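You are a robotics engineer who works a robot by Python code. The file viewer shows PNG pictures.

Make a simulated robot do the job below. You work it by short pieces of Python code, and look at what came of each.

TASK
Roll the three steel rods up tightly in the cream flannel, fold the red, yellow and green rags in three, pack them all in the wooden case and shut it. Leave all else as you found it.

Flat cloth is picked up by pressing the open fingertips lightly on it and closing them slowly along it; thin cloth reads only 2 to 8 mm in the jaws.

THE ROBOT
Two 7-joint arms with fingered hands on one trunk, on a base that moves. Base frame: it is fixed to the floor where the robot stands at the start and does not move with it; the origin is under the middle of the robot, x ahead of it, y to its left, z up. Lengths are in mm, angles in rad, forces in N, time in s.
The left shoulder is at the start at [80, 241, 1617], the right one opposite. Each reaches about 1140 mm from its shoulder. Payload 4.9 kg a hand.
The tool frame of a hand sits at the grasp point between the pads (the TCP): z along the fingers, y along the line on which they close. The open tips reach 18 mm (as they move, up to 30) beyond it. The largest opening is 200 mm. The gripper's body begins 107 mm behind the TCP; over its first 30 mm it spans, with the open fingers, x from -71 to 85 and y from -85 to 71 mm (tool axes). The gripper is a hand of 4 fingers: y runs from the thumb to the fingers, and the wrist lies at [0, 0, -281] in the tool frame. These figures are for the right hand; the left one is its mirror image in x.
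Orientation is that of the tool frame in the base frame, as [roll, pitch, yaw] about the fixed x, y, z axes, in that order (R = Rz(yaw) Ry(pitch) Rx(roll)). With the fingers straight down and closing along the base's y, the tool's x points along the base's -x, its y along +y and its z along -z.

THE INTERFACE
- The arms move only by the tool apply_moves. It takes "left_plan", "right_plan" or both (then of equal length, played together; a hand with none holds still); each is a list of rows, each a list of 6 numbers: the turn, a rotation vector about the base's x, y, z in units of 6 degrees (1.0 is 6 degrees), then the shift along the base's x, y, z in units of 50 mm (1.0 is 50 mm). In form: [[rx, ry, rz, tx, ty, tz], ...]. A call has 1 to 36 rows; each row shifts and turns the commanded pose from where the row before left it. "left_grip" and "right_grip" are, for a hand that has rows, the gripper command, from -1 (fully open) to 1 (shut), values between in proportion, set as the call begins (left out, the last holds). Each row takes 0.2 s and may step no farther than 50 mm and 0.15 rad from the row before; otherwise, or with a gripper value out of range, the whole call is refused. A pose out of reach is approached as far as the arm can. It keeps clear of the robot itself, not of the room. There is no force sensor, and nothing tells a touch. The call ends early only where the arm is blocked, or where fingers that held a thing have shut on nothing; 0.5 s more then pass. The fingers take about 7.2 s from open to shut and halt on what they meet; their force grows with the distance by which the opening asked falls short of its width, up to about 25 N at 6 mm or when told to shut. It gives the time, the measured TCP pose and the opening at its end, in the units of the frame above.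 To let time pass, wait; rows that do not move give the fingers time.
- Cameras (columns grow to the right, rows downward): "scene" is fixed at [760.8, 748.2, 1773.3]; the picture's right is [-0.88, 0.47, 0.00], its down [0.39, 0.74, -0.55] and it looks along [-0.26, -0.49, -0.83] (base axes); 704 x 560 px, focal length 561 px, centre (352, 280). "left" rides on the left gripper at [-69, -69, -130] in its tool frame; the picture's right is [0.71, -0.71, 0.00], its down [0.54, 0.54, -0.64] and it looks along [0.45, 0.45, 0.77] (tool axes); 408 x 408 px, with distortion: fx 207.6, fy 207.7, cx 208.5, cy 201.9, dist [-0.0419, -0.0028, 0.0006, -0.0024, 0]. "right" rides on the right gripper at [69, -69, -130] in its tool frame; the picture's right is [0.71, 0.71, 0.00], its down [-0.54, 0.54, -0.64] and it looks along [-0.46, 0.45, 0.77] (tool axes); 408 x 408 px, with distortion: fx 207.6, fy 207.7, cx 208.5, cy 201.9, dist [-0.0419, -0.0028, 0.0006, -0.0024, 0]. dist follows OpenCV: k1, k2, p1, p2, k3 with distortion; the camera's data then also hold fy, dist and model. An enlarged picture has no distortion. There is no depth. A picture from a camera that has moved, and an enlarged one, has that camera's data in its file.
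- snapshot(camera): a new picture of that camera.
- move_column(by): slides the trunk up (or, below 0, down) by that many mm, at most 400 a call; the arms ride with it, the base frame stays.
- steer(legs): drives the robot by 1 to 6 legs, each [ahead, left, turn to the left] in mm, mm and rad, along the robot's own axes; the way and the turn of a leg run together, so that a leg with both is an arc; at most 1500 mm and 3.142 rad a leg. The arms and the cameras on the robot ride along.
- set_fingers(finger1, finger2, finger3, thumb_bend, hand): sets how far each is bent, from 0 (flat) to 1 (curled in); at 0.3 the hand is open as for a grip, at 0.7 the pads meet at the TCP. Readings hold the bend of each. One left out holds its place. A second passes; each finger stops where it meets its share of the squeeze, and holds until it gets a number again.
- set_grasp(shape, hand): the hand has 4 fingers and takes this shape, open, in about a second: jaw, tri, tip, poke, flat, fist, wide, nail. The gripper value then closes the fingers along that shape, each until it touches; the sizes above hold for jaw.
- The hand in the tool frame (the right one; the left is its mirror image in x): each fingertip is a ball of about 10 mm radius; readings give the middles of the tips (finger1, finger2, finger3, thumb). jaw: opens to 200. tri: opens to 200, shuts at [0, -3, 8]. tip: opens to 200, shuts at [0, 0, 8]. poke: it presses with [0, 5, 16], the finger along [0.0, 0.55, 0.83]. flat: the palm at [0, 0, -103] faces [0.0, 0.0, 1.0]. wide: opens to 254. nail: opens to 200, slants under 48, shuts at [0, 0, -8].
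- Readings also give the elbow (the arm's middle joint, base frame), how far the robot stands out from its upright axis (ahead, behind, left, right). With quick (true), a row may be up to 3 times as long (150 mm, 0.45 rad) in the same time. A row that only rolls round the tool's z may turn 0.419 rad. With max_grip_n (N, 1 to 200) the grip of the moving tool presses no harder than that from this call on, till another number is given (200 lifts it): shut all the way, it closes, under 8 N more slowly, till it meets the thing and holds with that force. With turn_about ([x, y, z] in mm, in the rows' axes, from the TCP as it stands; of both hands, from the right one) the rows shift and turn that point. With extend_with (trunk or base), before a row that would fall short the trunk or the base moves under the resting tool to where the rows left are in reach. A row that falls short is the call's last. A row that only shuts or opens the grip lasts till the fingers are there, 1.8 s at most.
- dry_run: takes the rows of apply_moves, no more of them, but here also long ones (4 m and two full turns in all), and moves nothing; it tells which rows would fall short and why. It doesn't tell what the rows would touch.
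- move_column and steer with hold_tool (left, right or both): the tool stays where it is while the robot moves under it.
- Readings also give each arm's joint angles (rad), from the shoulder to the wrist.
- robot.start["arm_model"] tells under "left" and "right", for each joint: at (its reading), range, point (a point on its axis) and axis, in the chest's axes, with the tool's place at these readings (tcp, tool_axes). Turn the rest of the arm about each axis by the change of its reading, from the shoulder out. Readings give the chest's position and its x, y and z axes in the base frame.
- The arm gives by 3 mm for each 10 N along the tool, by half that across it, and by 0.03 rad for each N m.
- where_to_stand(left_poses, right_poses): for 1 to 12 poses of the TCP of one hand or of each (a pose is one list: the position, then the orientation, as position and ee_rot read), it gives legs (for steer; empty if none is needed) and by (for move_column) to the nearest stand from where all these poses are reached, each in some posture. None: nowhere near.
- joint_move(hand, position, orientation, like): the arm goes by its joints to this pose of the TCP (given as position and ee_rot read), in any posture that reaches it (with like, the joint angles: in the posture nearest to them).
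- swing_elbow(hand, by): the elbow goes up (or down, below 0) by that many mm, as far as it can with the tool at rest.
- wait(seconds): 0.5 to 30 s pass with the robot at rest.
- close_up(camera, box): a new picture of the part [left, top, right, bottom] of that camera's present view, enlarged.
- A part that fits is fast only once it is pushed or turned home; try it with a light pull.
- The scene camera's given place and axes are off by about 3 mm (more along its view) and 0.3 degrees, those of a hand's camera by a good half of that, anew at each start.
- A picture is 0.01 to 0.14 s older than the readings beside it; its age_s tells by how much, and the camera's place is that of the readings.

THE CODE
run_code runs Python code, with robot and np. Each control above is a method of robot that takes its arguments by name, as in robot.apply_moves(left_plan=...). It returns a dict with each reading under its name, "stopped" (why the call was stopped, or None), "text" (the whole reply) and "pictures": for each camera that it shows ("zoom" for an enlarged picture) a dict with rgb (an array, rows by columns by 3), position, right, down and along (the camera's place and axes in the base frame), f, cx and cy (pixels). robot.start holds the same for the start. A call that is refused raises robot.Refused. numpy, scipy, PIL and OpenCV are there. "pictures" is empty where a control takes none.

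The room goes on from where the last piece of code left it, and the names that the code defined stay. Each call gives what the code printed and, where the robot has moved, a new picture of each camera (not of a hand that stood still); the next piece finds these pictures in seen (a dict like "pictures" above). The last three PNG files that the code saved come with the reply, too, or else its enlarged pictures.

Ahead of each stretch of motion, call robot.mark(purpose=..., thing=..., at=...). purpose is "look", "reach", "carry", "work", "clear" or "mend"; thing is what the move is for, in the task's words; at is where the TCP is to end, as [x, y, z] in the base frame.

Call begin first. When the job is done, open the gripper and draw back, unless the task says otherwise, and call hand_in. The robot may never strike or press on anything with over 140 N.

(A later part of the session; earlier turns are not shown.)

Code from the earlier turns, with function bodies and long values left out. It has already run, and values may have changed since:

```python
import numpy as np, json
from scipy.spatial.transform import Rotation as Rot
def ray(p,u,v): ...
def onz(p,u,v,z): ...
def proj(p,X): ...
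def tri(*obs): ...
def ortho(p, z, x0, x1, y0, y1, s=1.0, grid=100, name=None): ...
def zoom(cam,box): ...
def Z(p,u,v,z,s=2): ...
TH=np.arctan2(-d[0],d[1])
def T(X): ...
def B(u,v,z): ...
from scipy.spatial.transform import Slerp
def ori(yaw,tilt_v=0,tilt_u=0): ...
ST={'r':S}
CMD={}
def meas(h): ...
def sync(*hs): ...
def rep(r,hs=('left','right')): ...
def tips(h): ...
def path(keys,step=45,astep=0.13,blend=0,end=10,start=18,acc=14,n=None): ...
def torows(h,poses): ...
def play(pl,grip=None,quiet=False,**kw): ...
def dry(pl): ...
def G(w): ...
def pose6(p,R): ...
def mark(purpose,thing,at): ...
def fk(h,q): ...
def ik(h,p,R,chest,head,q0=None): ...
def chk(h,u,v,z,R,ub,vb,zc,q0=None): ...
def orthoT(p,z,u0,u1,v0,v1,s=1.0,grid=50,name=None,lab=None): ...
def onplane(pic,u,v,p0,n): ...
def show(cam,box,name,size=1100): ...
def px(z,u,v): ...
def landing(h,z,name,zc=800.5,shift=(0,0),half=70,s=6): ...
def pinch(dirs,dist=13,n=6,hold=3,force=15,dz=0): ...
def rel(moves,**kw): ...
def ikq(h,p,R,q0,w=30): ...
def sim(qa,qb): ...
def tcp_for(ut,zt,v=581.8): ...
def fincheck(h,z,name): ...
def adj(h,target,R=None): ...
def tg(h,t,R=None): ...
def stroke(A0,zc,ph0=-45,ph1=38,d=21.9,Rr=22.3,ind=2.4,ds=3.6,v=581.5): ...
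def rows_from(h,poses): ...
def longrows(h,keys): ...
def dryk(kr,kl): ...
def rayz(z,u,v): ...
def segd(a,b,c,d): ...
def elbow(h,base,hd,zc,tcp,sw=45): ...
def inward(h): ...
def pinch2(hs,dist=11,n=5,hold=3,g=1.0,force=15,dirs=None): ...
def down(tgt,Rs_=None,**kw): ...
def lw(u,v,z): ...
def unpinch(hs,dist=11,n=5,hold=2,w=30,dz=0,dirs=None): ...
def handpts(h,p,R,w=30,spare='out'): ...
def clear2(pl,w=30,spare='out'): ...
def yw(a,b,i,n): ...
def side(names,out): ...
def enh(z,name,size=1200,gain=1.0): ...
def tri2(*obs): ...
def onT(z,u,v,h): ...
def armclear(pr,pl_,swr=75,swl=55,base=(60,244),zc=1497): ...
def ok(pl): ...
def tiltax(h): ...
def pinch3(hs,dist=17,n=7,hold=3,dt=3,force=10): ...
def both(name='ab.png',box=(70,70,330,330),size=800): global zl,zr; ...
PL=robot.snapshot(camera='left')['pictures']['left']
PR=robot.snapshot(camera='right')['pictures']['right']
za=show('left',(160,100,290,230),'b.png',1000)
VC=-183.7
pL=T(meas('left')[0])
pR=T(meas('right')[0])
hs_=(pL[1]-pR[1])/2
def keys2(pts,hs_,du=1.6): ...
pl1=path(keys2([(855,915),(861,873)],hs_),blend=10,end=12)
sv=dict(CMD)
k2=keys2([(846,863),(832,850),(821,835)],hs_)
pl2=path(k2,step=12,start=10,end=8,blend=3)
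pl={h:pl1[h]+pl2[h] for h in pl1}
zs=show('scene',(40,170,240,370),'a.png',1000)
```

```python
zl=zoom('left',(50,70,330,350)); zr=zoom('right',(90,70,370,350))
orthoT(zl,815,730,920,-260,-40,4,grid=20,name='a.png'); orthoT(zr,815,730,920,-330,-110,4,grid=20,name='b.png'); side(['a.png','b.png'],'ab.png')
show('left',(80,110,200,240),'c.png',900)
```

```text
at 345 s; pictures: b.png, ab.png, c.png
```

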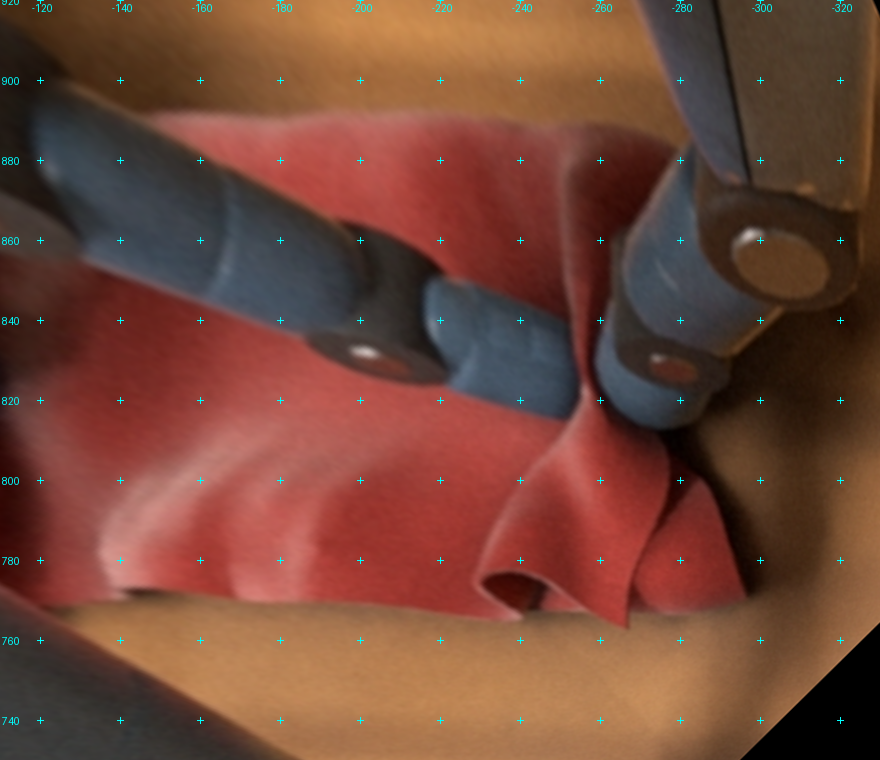

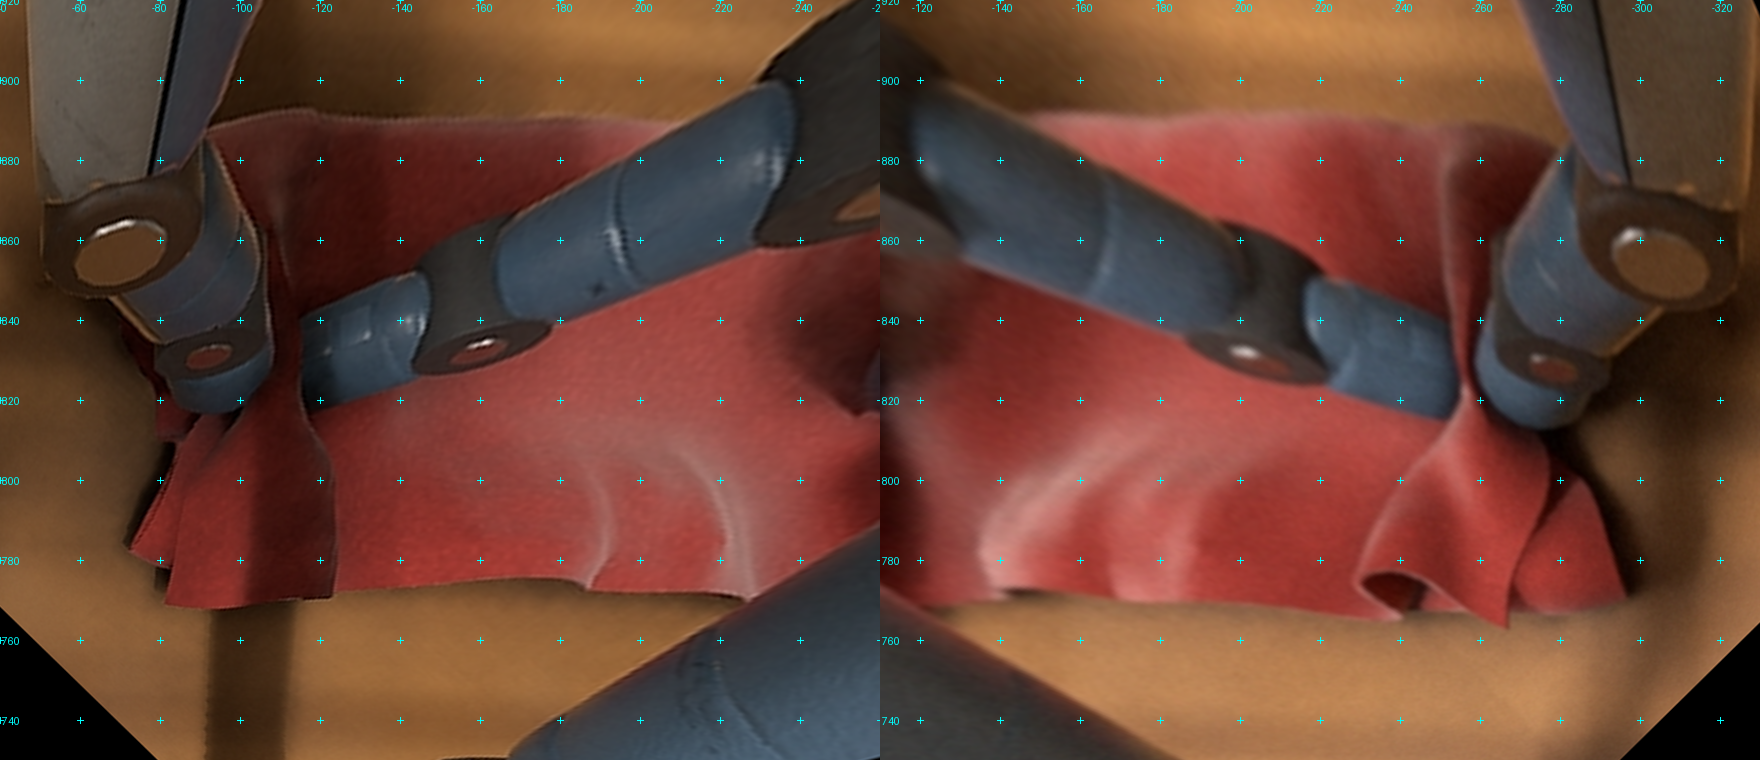

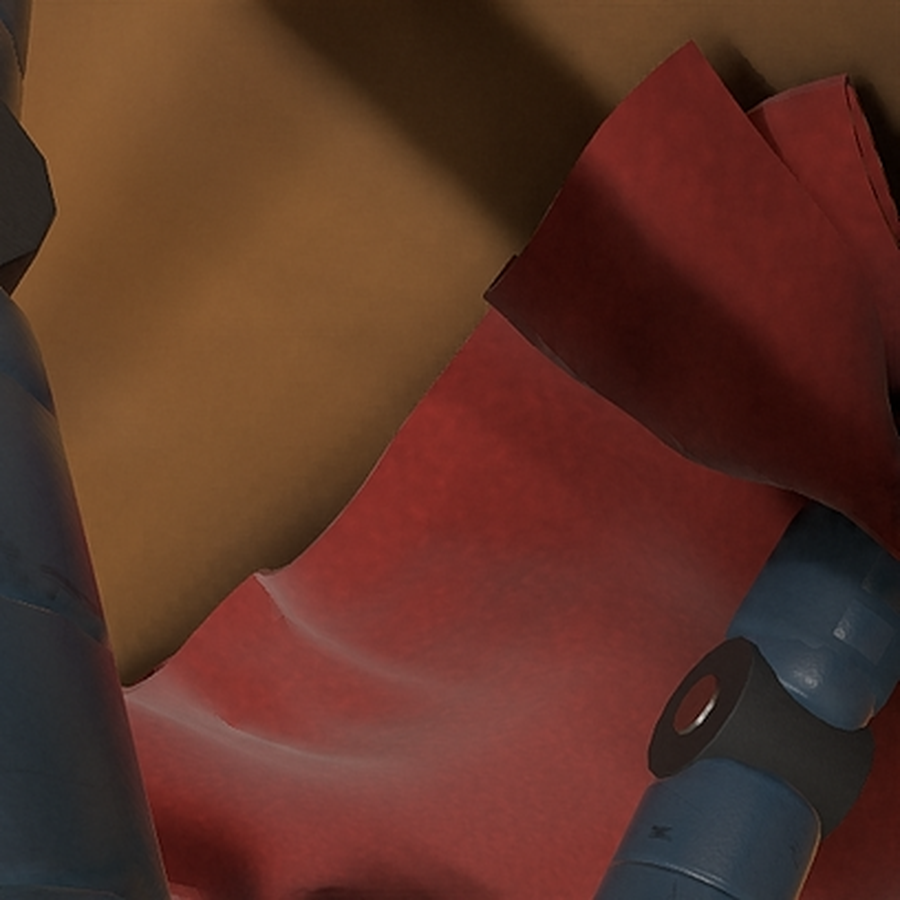

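```python
def wallclear(pl,w,spare='out'):
    out=[]
    for i in range(len(next(iter(pl.values())))):
        m=1e9
        for h in pl:
            P,rr=handpts(h,*pl[h][i],w,spare); Q=np.array([T(x) for x in P]); s=Q[:,2]-rr<909
            if not s.any(): continue
            Q=Q[s];rr=rr[s]
            du=Q[:,0]-821; dv=Q[:,1]+183.7
            a=du+0.018*(-dv); b=dv+0.018*du   # case axes
            m=min(m,(172.5-np.abs(a-3.7)-rr).min(),(180.4-np.abs(b)-rr).min())
        out.append(int(min(m,999)))
    return out
def release(zrel,off1=112,tilt1=-6,w=14,up=None,uc=None):
    pl={}
    for h,sg,yaw in (('left',1,-180),('right',-1,0)):
        p=T(meas(h)[0]); o0=abs(p[1]-VC); rows=[]
        R0=CMD[h][1]; R1=ori(yaw,0,-sg*tilt1); sl=Slerp([0,1],Rot.concatenate([R0,R1]))
        offs=[o0+2.5,o0+5,o0+7.5]+list(np.linspace(o0+7.5,off1,5)[1:]); fr=[0.1,0.25,0.4,0.6,0.8,0.93,1]
        for i,(o,f) in enumerate(zip(offs,fr)):
            rows.append(adj(h,(p[0],VC+sg*o,p[2]+(zrel-p[2])*min(1,(i+1)/2)),sl(f)))
        pl[h]=rows
    return pl
pl=release(832)
print(clear2(pl,14),wallclear(pl,14),ok(pl))
mark('clear','red rag',B(819,VC-112,832))
r=play(pl,grip={'left':G(14),'right':G(14)})
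both(box=(90,70,330,310))
```

```text
[48, 49, 51, 49, 46, 48, 53] [10, 10, 10, 10, 10, 8, 4] True
left t=346.9 T [822.2 -77.5 835.5] err [-0.4 -6.5  3.8] rot err 1.2 w 14.5 tip bend [0.0, 0.62, 0.0, 0.67] q [0.314, 1.281, -2.094, 1.089, 1.464, -1.042, -0.677]
right t=346.9 T [ 818.8 -290.4  835.4] err [-0.6  5.3  4. ] rot err 0.7 w 13.9 tip bend [0.0, 0.62, 0.0, 0.67] q [0.278, 1.197, -1.943, 1.065, 1.326, -1.148, -0.634]
at 347 s; pictures: scene, right, left, ab.png
```

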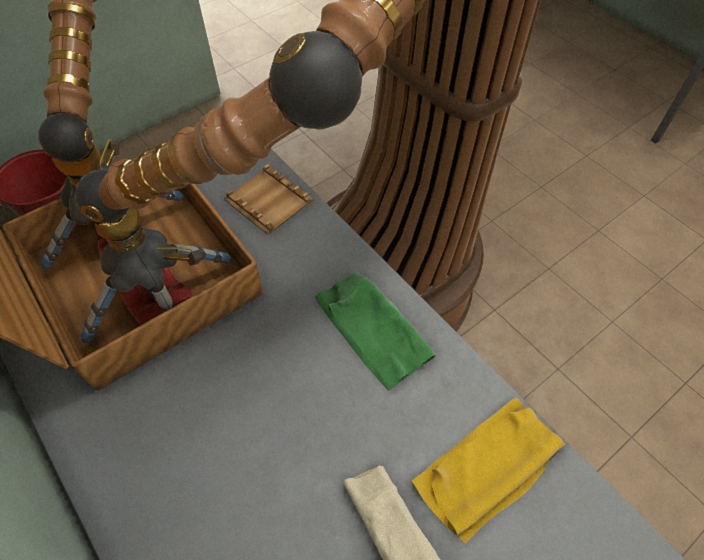

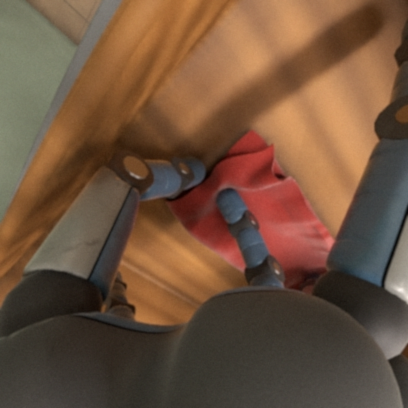

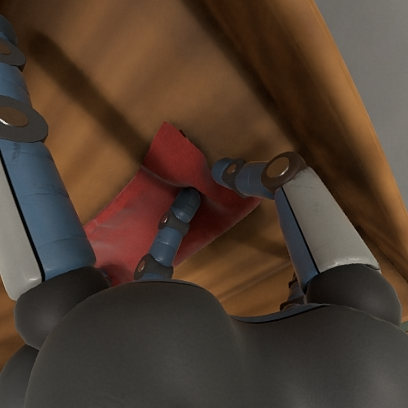

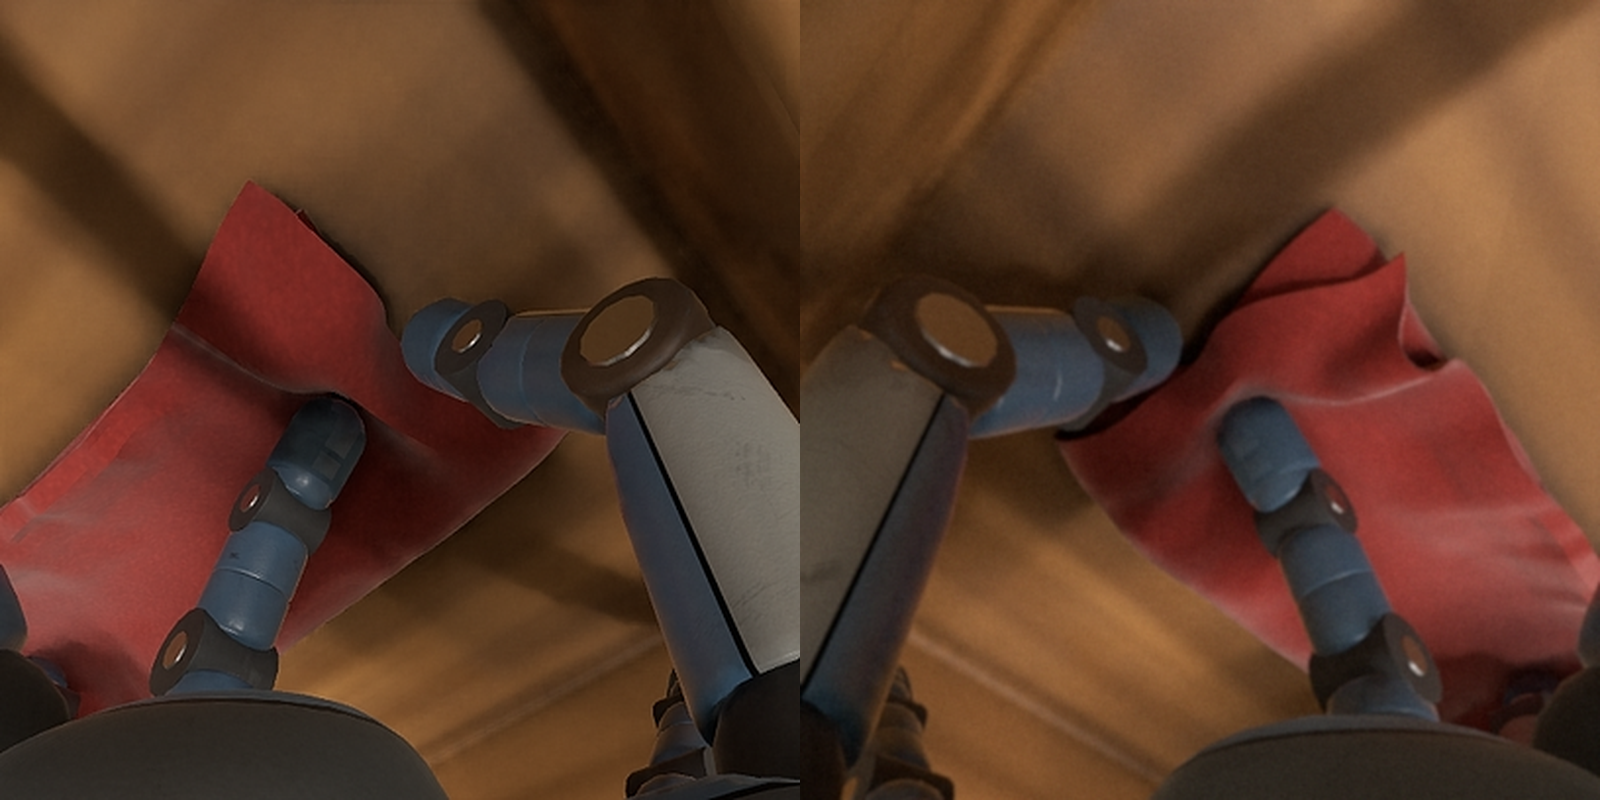

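```python
print(np.round(tips('left')[[1,3]],1),np.round(tips('right')[[1,3]],1))
pl=path({'left':[(CMD['left'][0]+B(0,-2,22),ori(-180,0,4)),(CMD['left'][0]+B(0,-10,115),ori(-180,0,0))],
         'right':[(CMD['right'][0]+B(0,2,22),ori(0,0,-4)),(CMD['right'][0]+B(0,10,115),ori(0,0,0))]},start=12)
print(clear2(pl,14),wallclear(pl,14))
mark('clear','red rag',pl['right'][-1][0])
r=play(pl)
zl=zoom('left',(50,50,330,330)); zr=zoom('right',(90,50,370,330))
orthoT(zl,815,730,920,-260,-30,4,grid=20,name='a.png'); orthoT(zr,815,730,920,-340,-110,4,grid=20,name='b.png'); side(['a.png','b.png'],'ab.png')
zs=show('scene',(40,170,240,370),'c.png',1000)
```

```text
[[ 822.4 -102.4  821.1]
 [ 822.8  -60.   828.4]] [[ 818.8 -264.8  821.5]
 [ 819.2 -308.3  828.2]]
[56, 60, 61, 63, 64, 64] [4, 5, 10, 46, 999, 999]
left t=349.0 T [823.1 -81.4 946.9] err [ 0.5 -0.4  0.2] rot err 0.3 w 13.8 tip bend [0.0, 0.67, 0.0, 0.67] q [0.435, 1.445, -2.032, 1.335, 1.543, -1.096, -0.642]
right t=349.0 T [ 818.7 -286.5  947.5] err [-0.7 -0.8  1.1] rot err 0.2 w 13.3 tip bend [0.0, 0.68, 0.0, 0.67] q [0.414, 1.333, -1.876, 1.328, 1.393, -1.223, -0.579]
at 349 s; pictures: scene, right, left, b.png, ab.png, c.png
```

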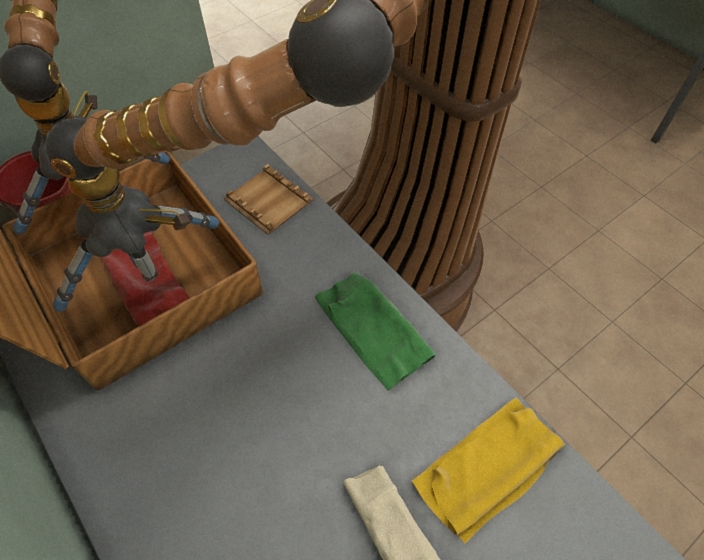

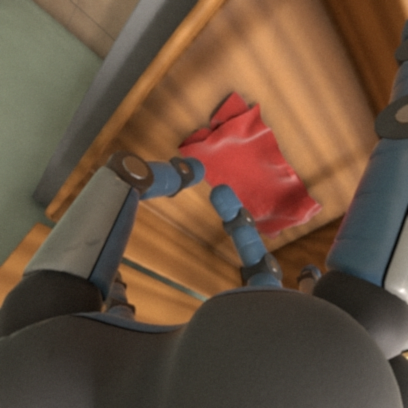

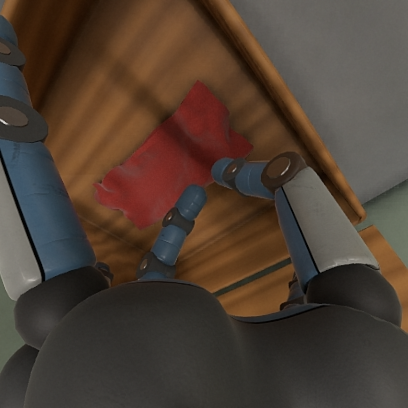

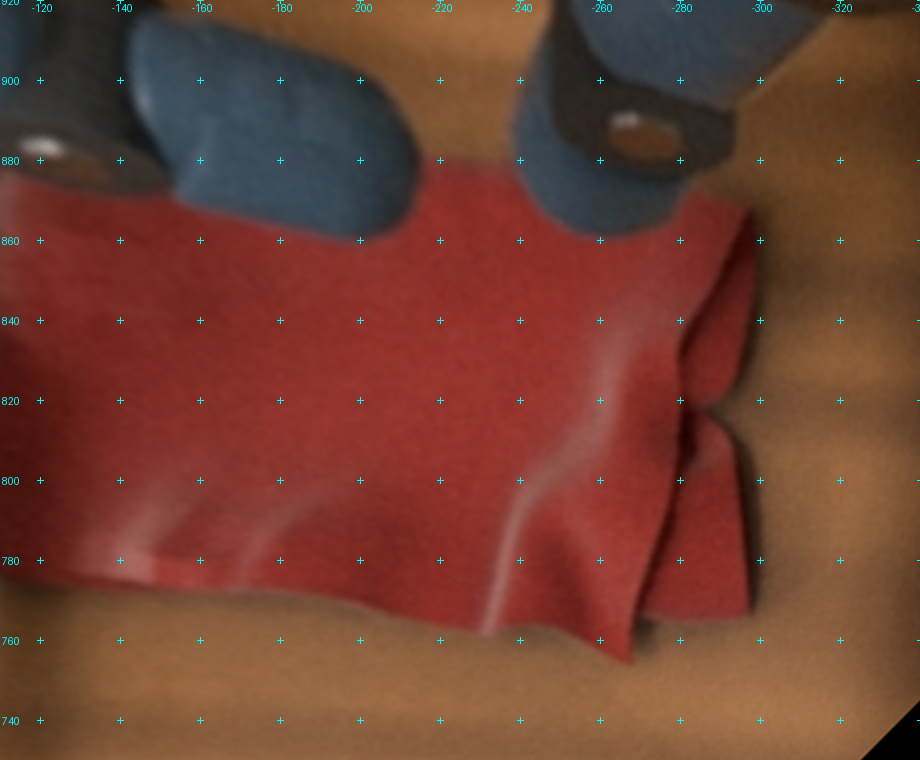

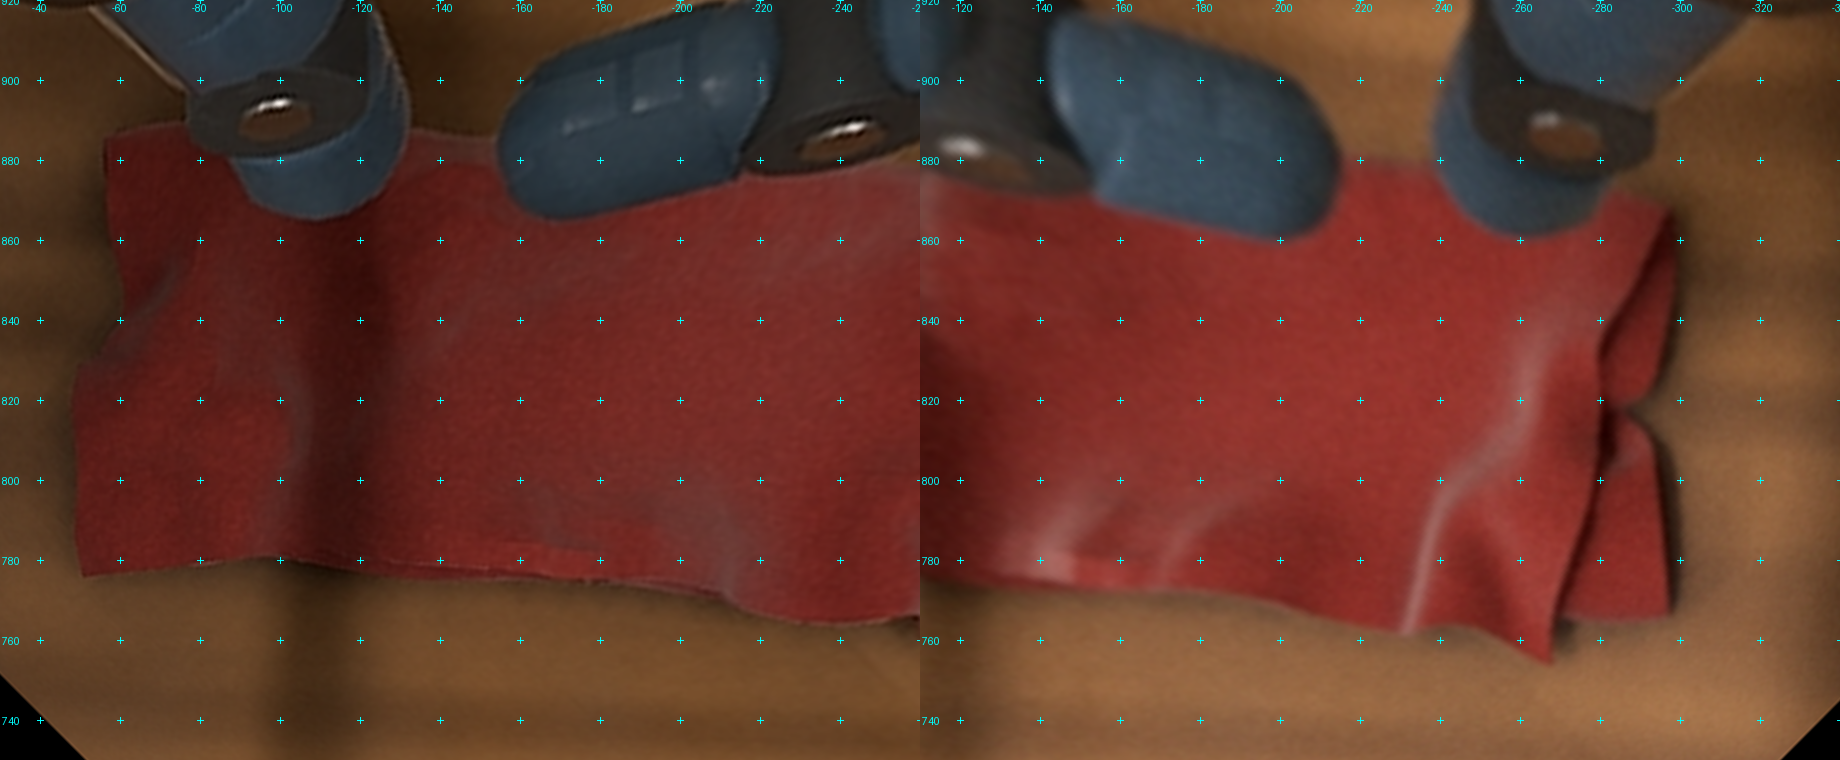

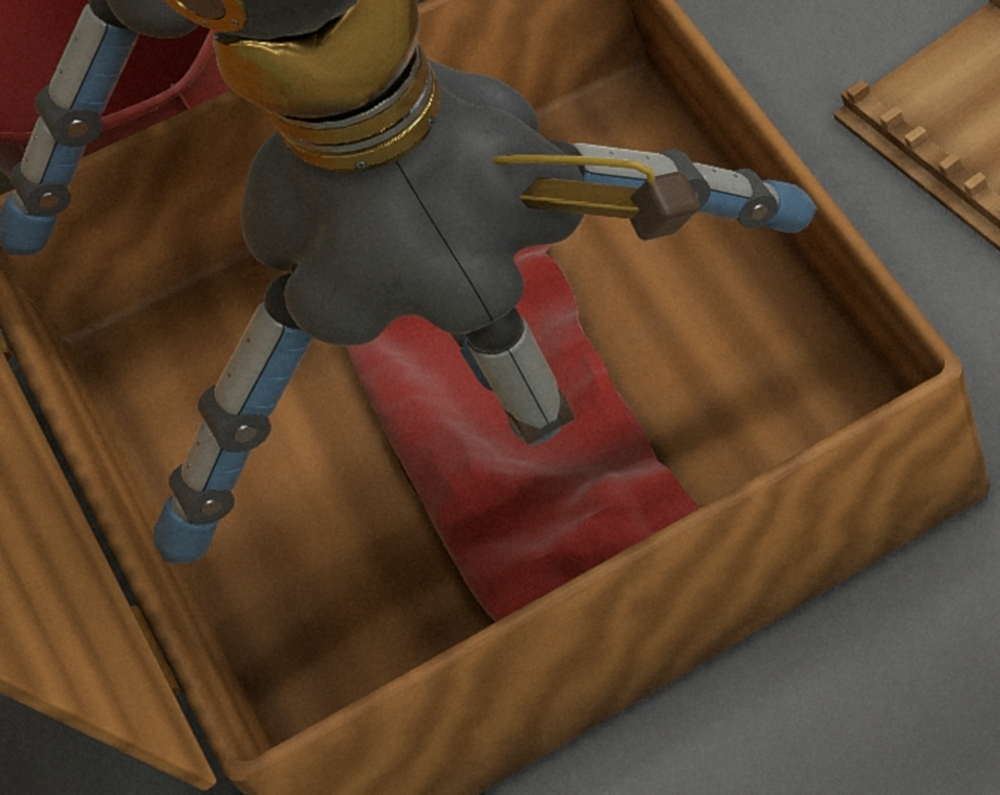

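```python
zg=zoom('scene',(300,260,450,400)); orthoT(zg,803,440,610,50,360,4,grid=20,name='a.png')
zy=zoom('scene',(400,390,580,550)); orthoT(zy,803,380,680,440,630,3.5,grid=20,name='b.png')
```

```text
at 349 s; pictures: a.png, b.png
```

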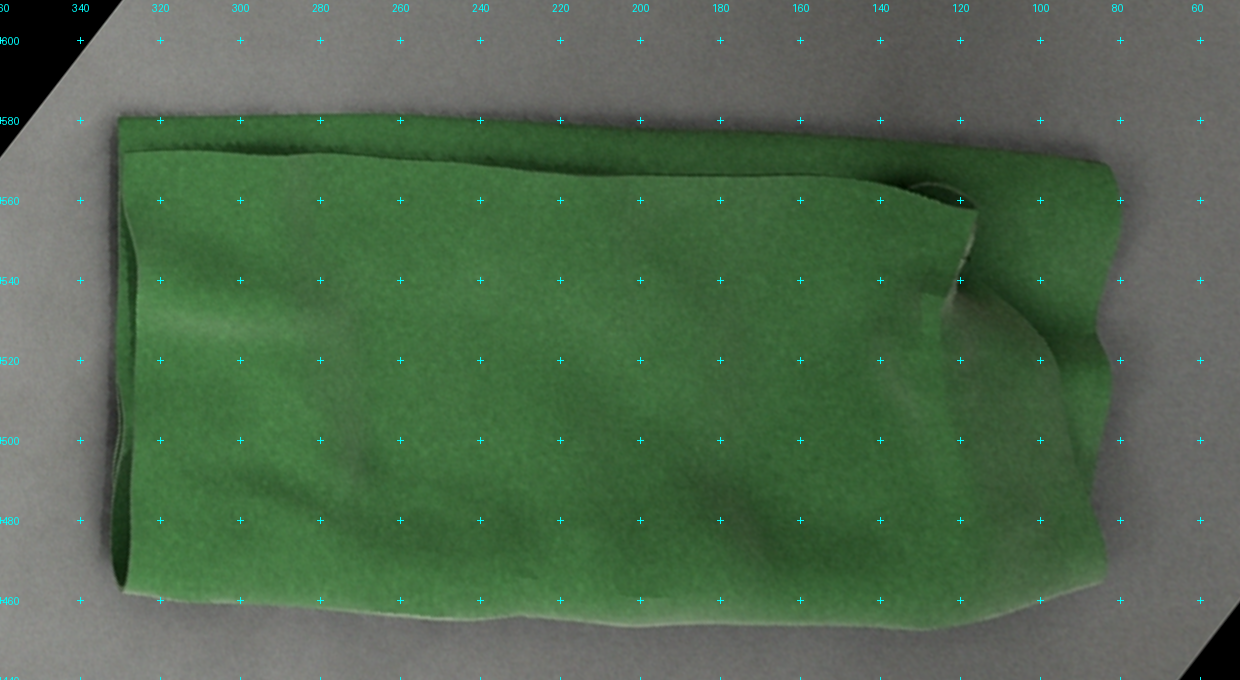

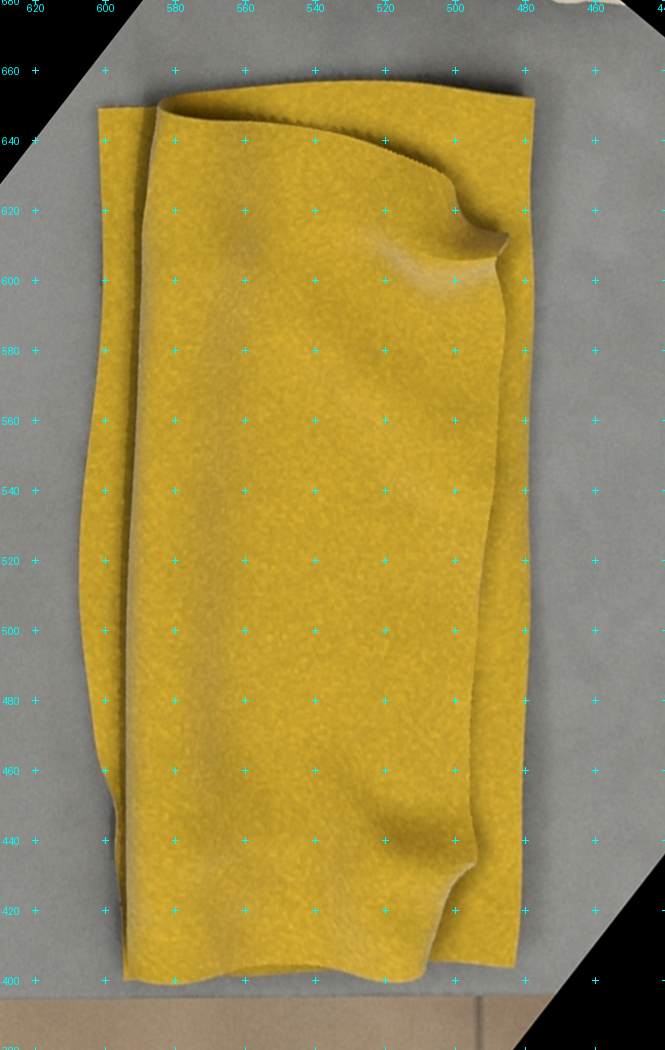

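```python
def basepos():
    x,y,hd=ST['r']['robot x, y, heading']; return T(np.array([x,y,0.]))[:2],hd
def goto(u,v,hd=None):
    (bu,bv),h0=basepos(); hd=TH if hd is None else hd
    d=B(u-bu,v-bv,0); a=(h0+hd)/2; ah=d[0]*np.cos(a)+d[1]*np.sin(a); lf=-d[0]*np.sin(a)+d[1]*np.cos(a)
    r=robot.steer(legs=[[float(ah),float(lf),float(hd-h0)]]); ST['r']=r; sync('left','right')
    print(r['stopped'],np.round(basepos()[0],1),basepos()[1],[np.round(T(meas(h)[0]),1) for h in ('left','right')]); return r
mark('reach','green rag',B(511,103.5,818.2))
goto(55,204)
pl=path({'left':[tg('left',(600,303,925),ori(-180,0,-2)),tg('left',(515,303,833),ori(-180,0,-3))],'right':[tg('right',(600,103,925),ori(0,0,2)),tg('right',(511,104,833),ori(0,0,3))]},blend=25,end=8)
print(clear2(pl,40),ok(pl),[np.round(T(p)).tolist() for p,_ in pl['right']])
```

```text
None [ 56.8 196. ] 0.171 [array([809.3, 318.2, 947. ]), array([803.3, 114.5, 946.8])]
[49, 49, 49, 49, 49, 50, 50, 50, 50, 50] True [[786.0, 113.0, 945.0], [756.0, 112.0, 942.0], [713.0, 109.0, 937.0], [670.0, 107.0, 933.0], [627.0, 104.0, 927.0], [589.0, 103.0, 911.0], [557.0, 103.0, 881.0], [532.0, 103.0, 855.0], [517.0, 103.0, 839.0], [512.0, 103.0, 833.0]]
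at 352 s; pictures: scene, right, left
```

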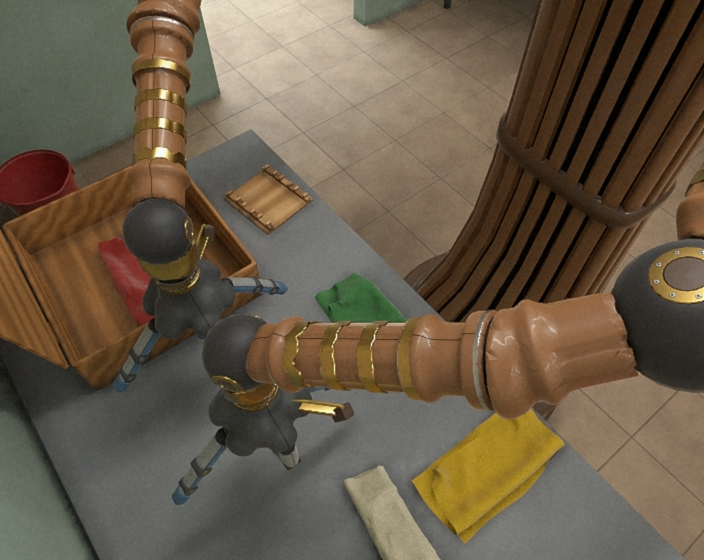

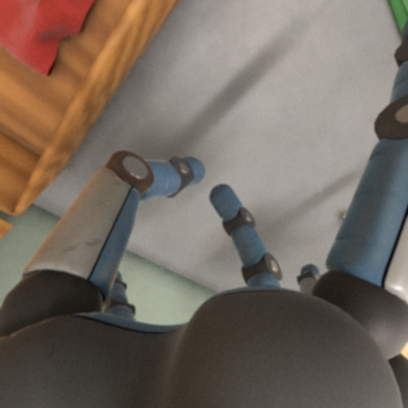

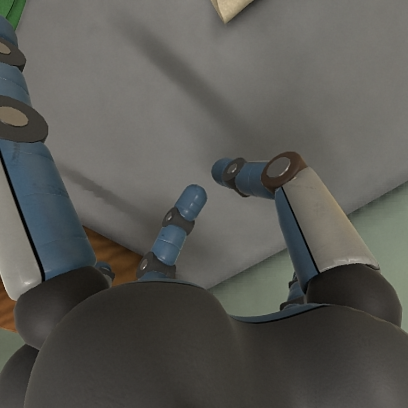

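```python
r=play(pl,grip={'left':G(40),'right':G(40)})
print(np.round(tips('left')[[1,3]],1),np.round(tips('right')[[1,3]],1))
zl=zoom('left',[110,90,310,290]); zr=zoom('right',[110,90,310,290])
landing('left',zl,'a.png',zc=802,half=65,s=5); landing('right',zr,'b.png',zc=802,half=65,s=5)
side(['a.png','b.png'],'ab.png'); both('c.png',box=(110,80,310,280))
```

```text
left t=354.3 T [514.6 305.  832.9] err [-0.   2.   0.5] rot err 0.3 w 40.6 tip bend [0.0, 0.62, 0.0, 0.62] q [0.635, 1.288, -2.334, 1.967, 0.918, -0.991, 0.065]
right t=354.3 T [511.  104.8 834.4] err [-0.6  1.3  1. ] rot err 0.4 w 38.9 tip bend [0.0, 0.62, 0.0, 0.62] q [0.714, 1.162, -2.243, 1.967, 0.876, -1.138, -0.031]
[[514.9 274.6 826.8]
 [514.7 334.2 823. ]] [[510.8 135.1 827.9]
 [511.   76.7 824.9]]
at 354 s; pictures: scene, right, left, b.png, ab.png, c.png
```

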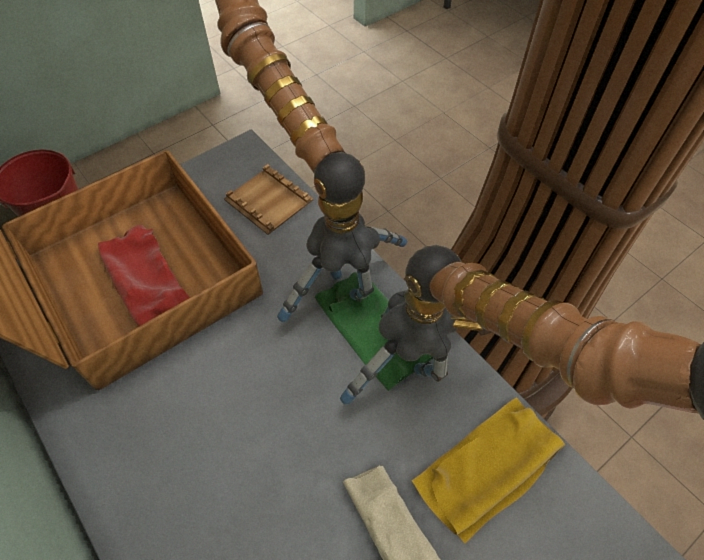

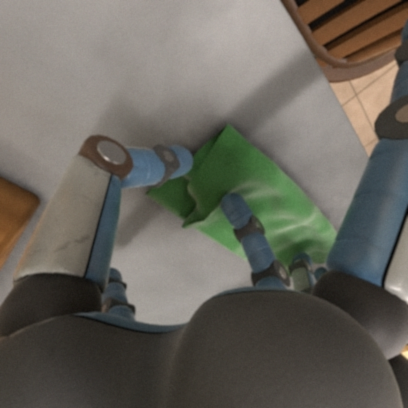

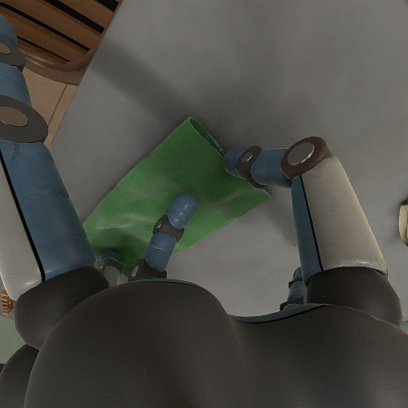

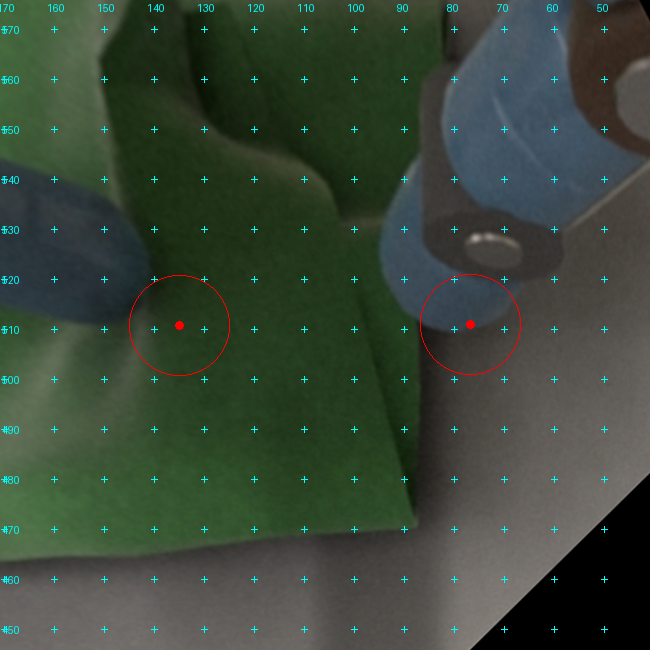

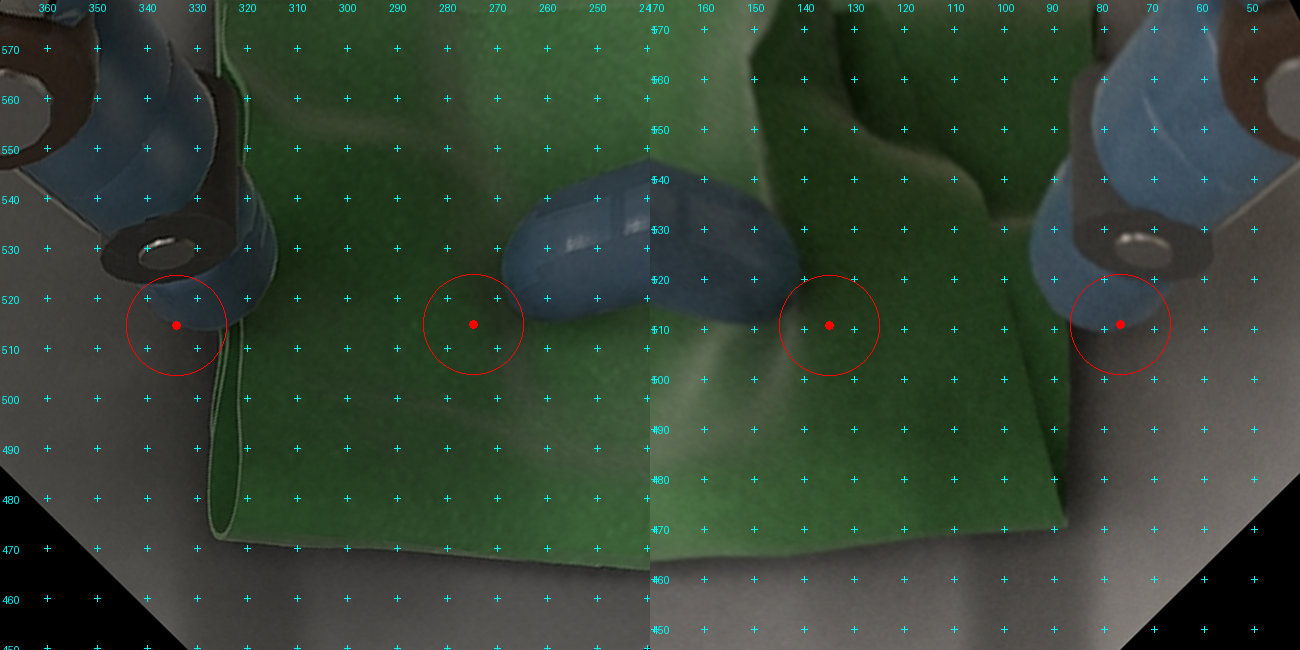

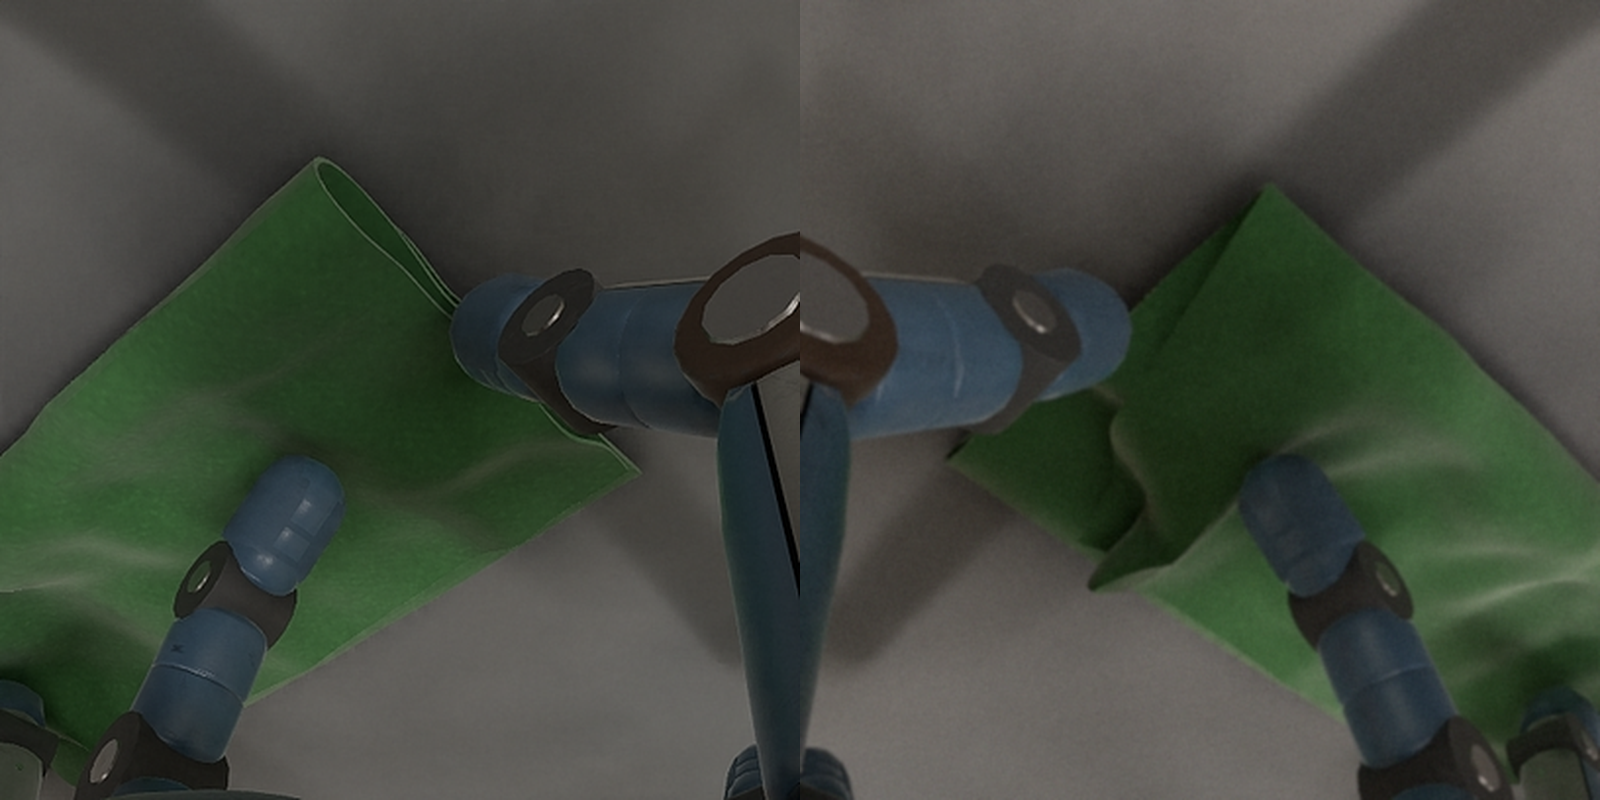

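```python
r=down({'left':(520,301.5,818.2),'right':(514,107.5,818.2)},n=3)
print(np.round(tips('left')[[1,3]],1),np.round(tips('right')[[1,3]],1))
r=pinch3(['left','right'])
print(np.round(tips('left')[[1,3]],1),np.round(tips('right')[[1,3]],1))
mark('carry','green rag',B(829,VC-80,838))
r=play(rel({'left':[(0,0,32)],'right':[(0,0,32)]},n=3))
both(box=(90,70,330,310)); zs=show('scene',(310,260,460,410),'a.png',1000)
```

```text
left t=355.4 T [518.8 302.  820.1] err [-1.2  2.5  2.4] rot err 0.5 w 41.1 tip bend [0.0, 0.62, 0.0, 0.62] q [0.618, 1.267, -2.335, 1.923, 0.923, -0.983, 0.051]
right t=355.4 T [513.5 107.1 820.3] err [-1.1  0.9  3.1] rot err 0.6 w 39.6 tip bend [0.0, 0.62, 0.0, 0.62] q [0.7, 1.141, -2.246, 1.923, 0.874, -1.127, -0.044]
[[519.1 271.7 813.8]
 [518.7 331.4 811.9]] [[513.4 137.3 813.6]
 [513.5  79.  811. ]]
clear [59, 55, 51, 47, 43, 39, 36, 36, 36, 36]
left t=357.9 T [519.9 285.1 821.7] err [-0.2  2.6  4. ] rot err 0.3 w 0.0 tip bend [0.17, 0.68, 0.17, 0.7] q [0.627, 1.255, -2.321, 1.92, 0.929, -0.946, 0.026]
right t=357.9 T [515.2 124.2 821.6] err [0.6 1.  4.4] rot err 0.4 w 0.0 tip bend [0.18, 0.69, 0.18, 0.7] q [0.705, 1.127, -2.232, 1.918, 0.88, -1.087, -0.066]
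[[520.  271.9 812.5]
 [519.7 294.5 812.1]] [[515.4 135.2 813.5]
 [515.3 114.  811.8]]
left t=359.7 T [519.8 284.3 850.1] err [-0.3  1.8  0.4] rot err 0.3 w 0.0 tip bend [0.26, 0.68, 0.26, 0.7] q [0.634, 1.302, -2.3, 1.983, 0.953, -0.965, 0.047]
right t=359.7 T [514.1 124.8 849.1] err [-0.5  1.6 -0.1] rot err 0.2 w 0.0 tip bend [0.26, 0.69, 0.26, 0.7] q [0.716, 1.161, -2.21, 1.981, 0.902, -1.121, -0.051]
at 360 s; pictures: scene, right, left, ab.png, a.png
```

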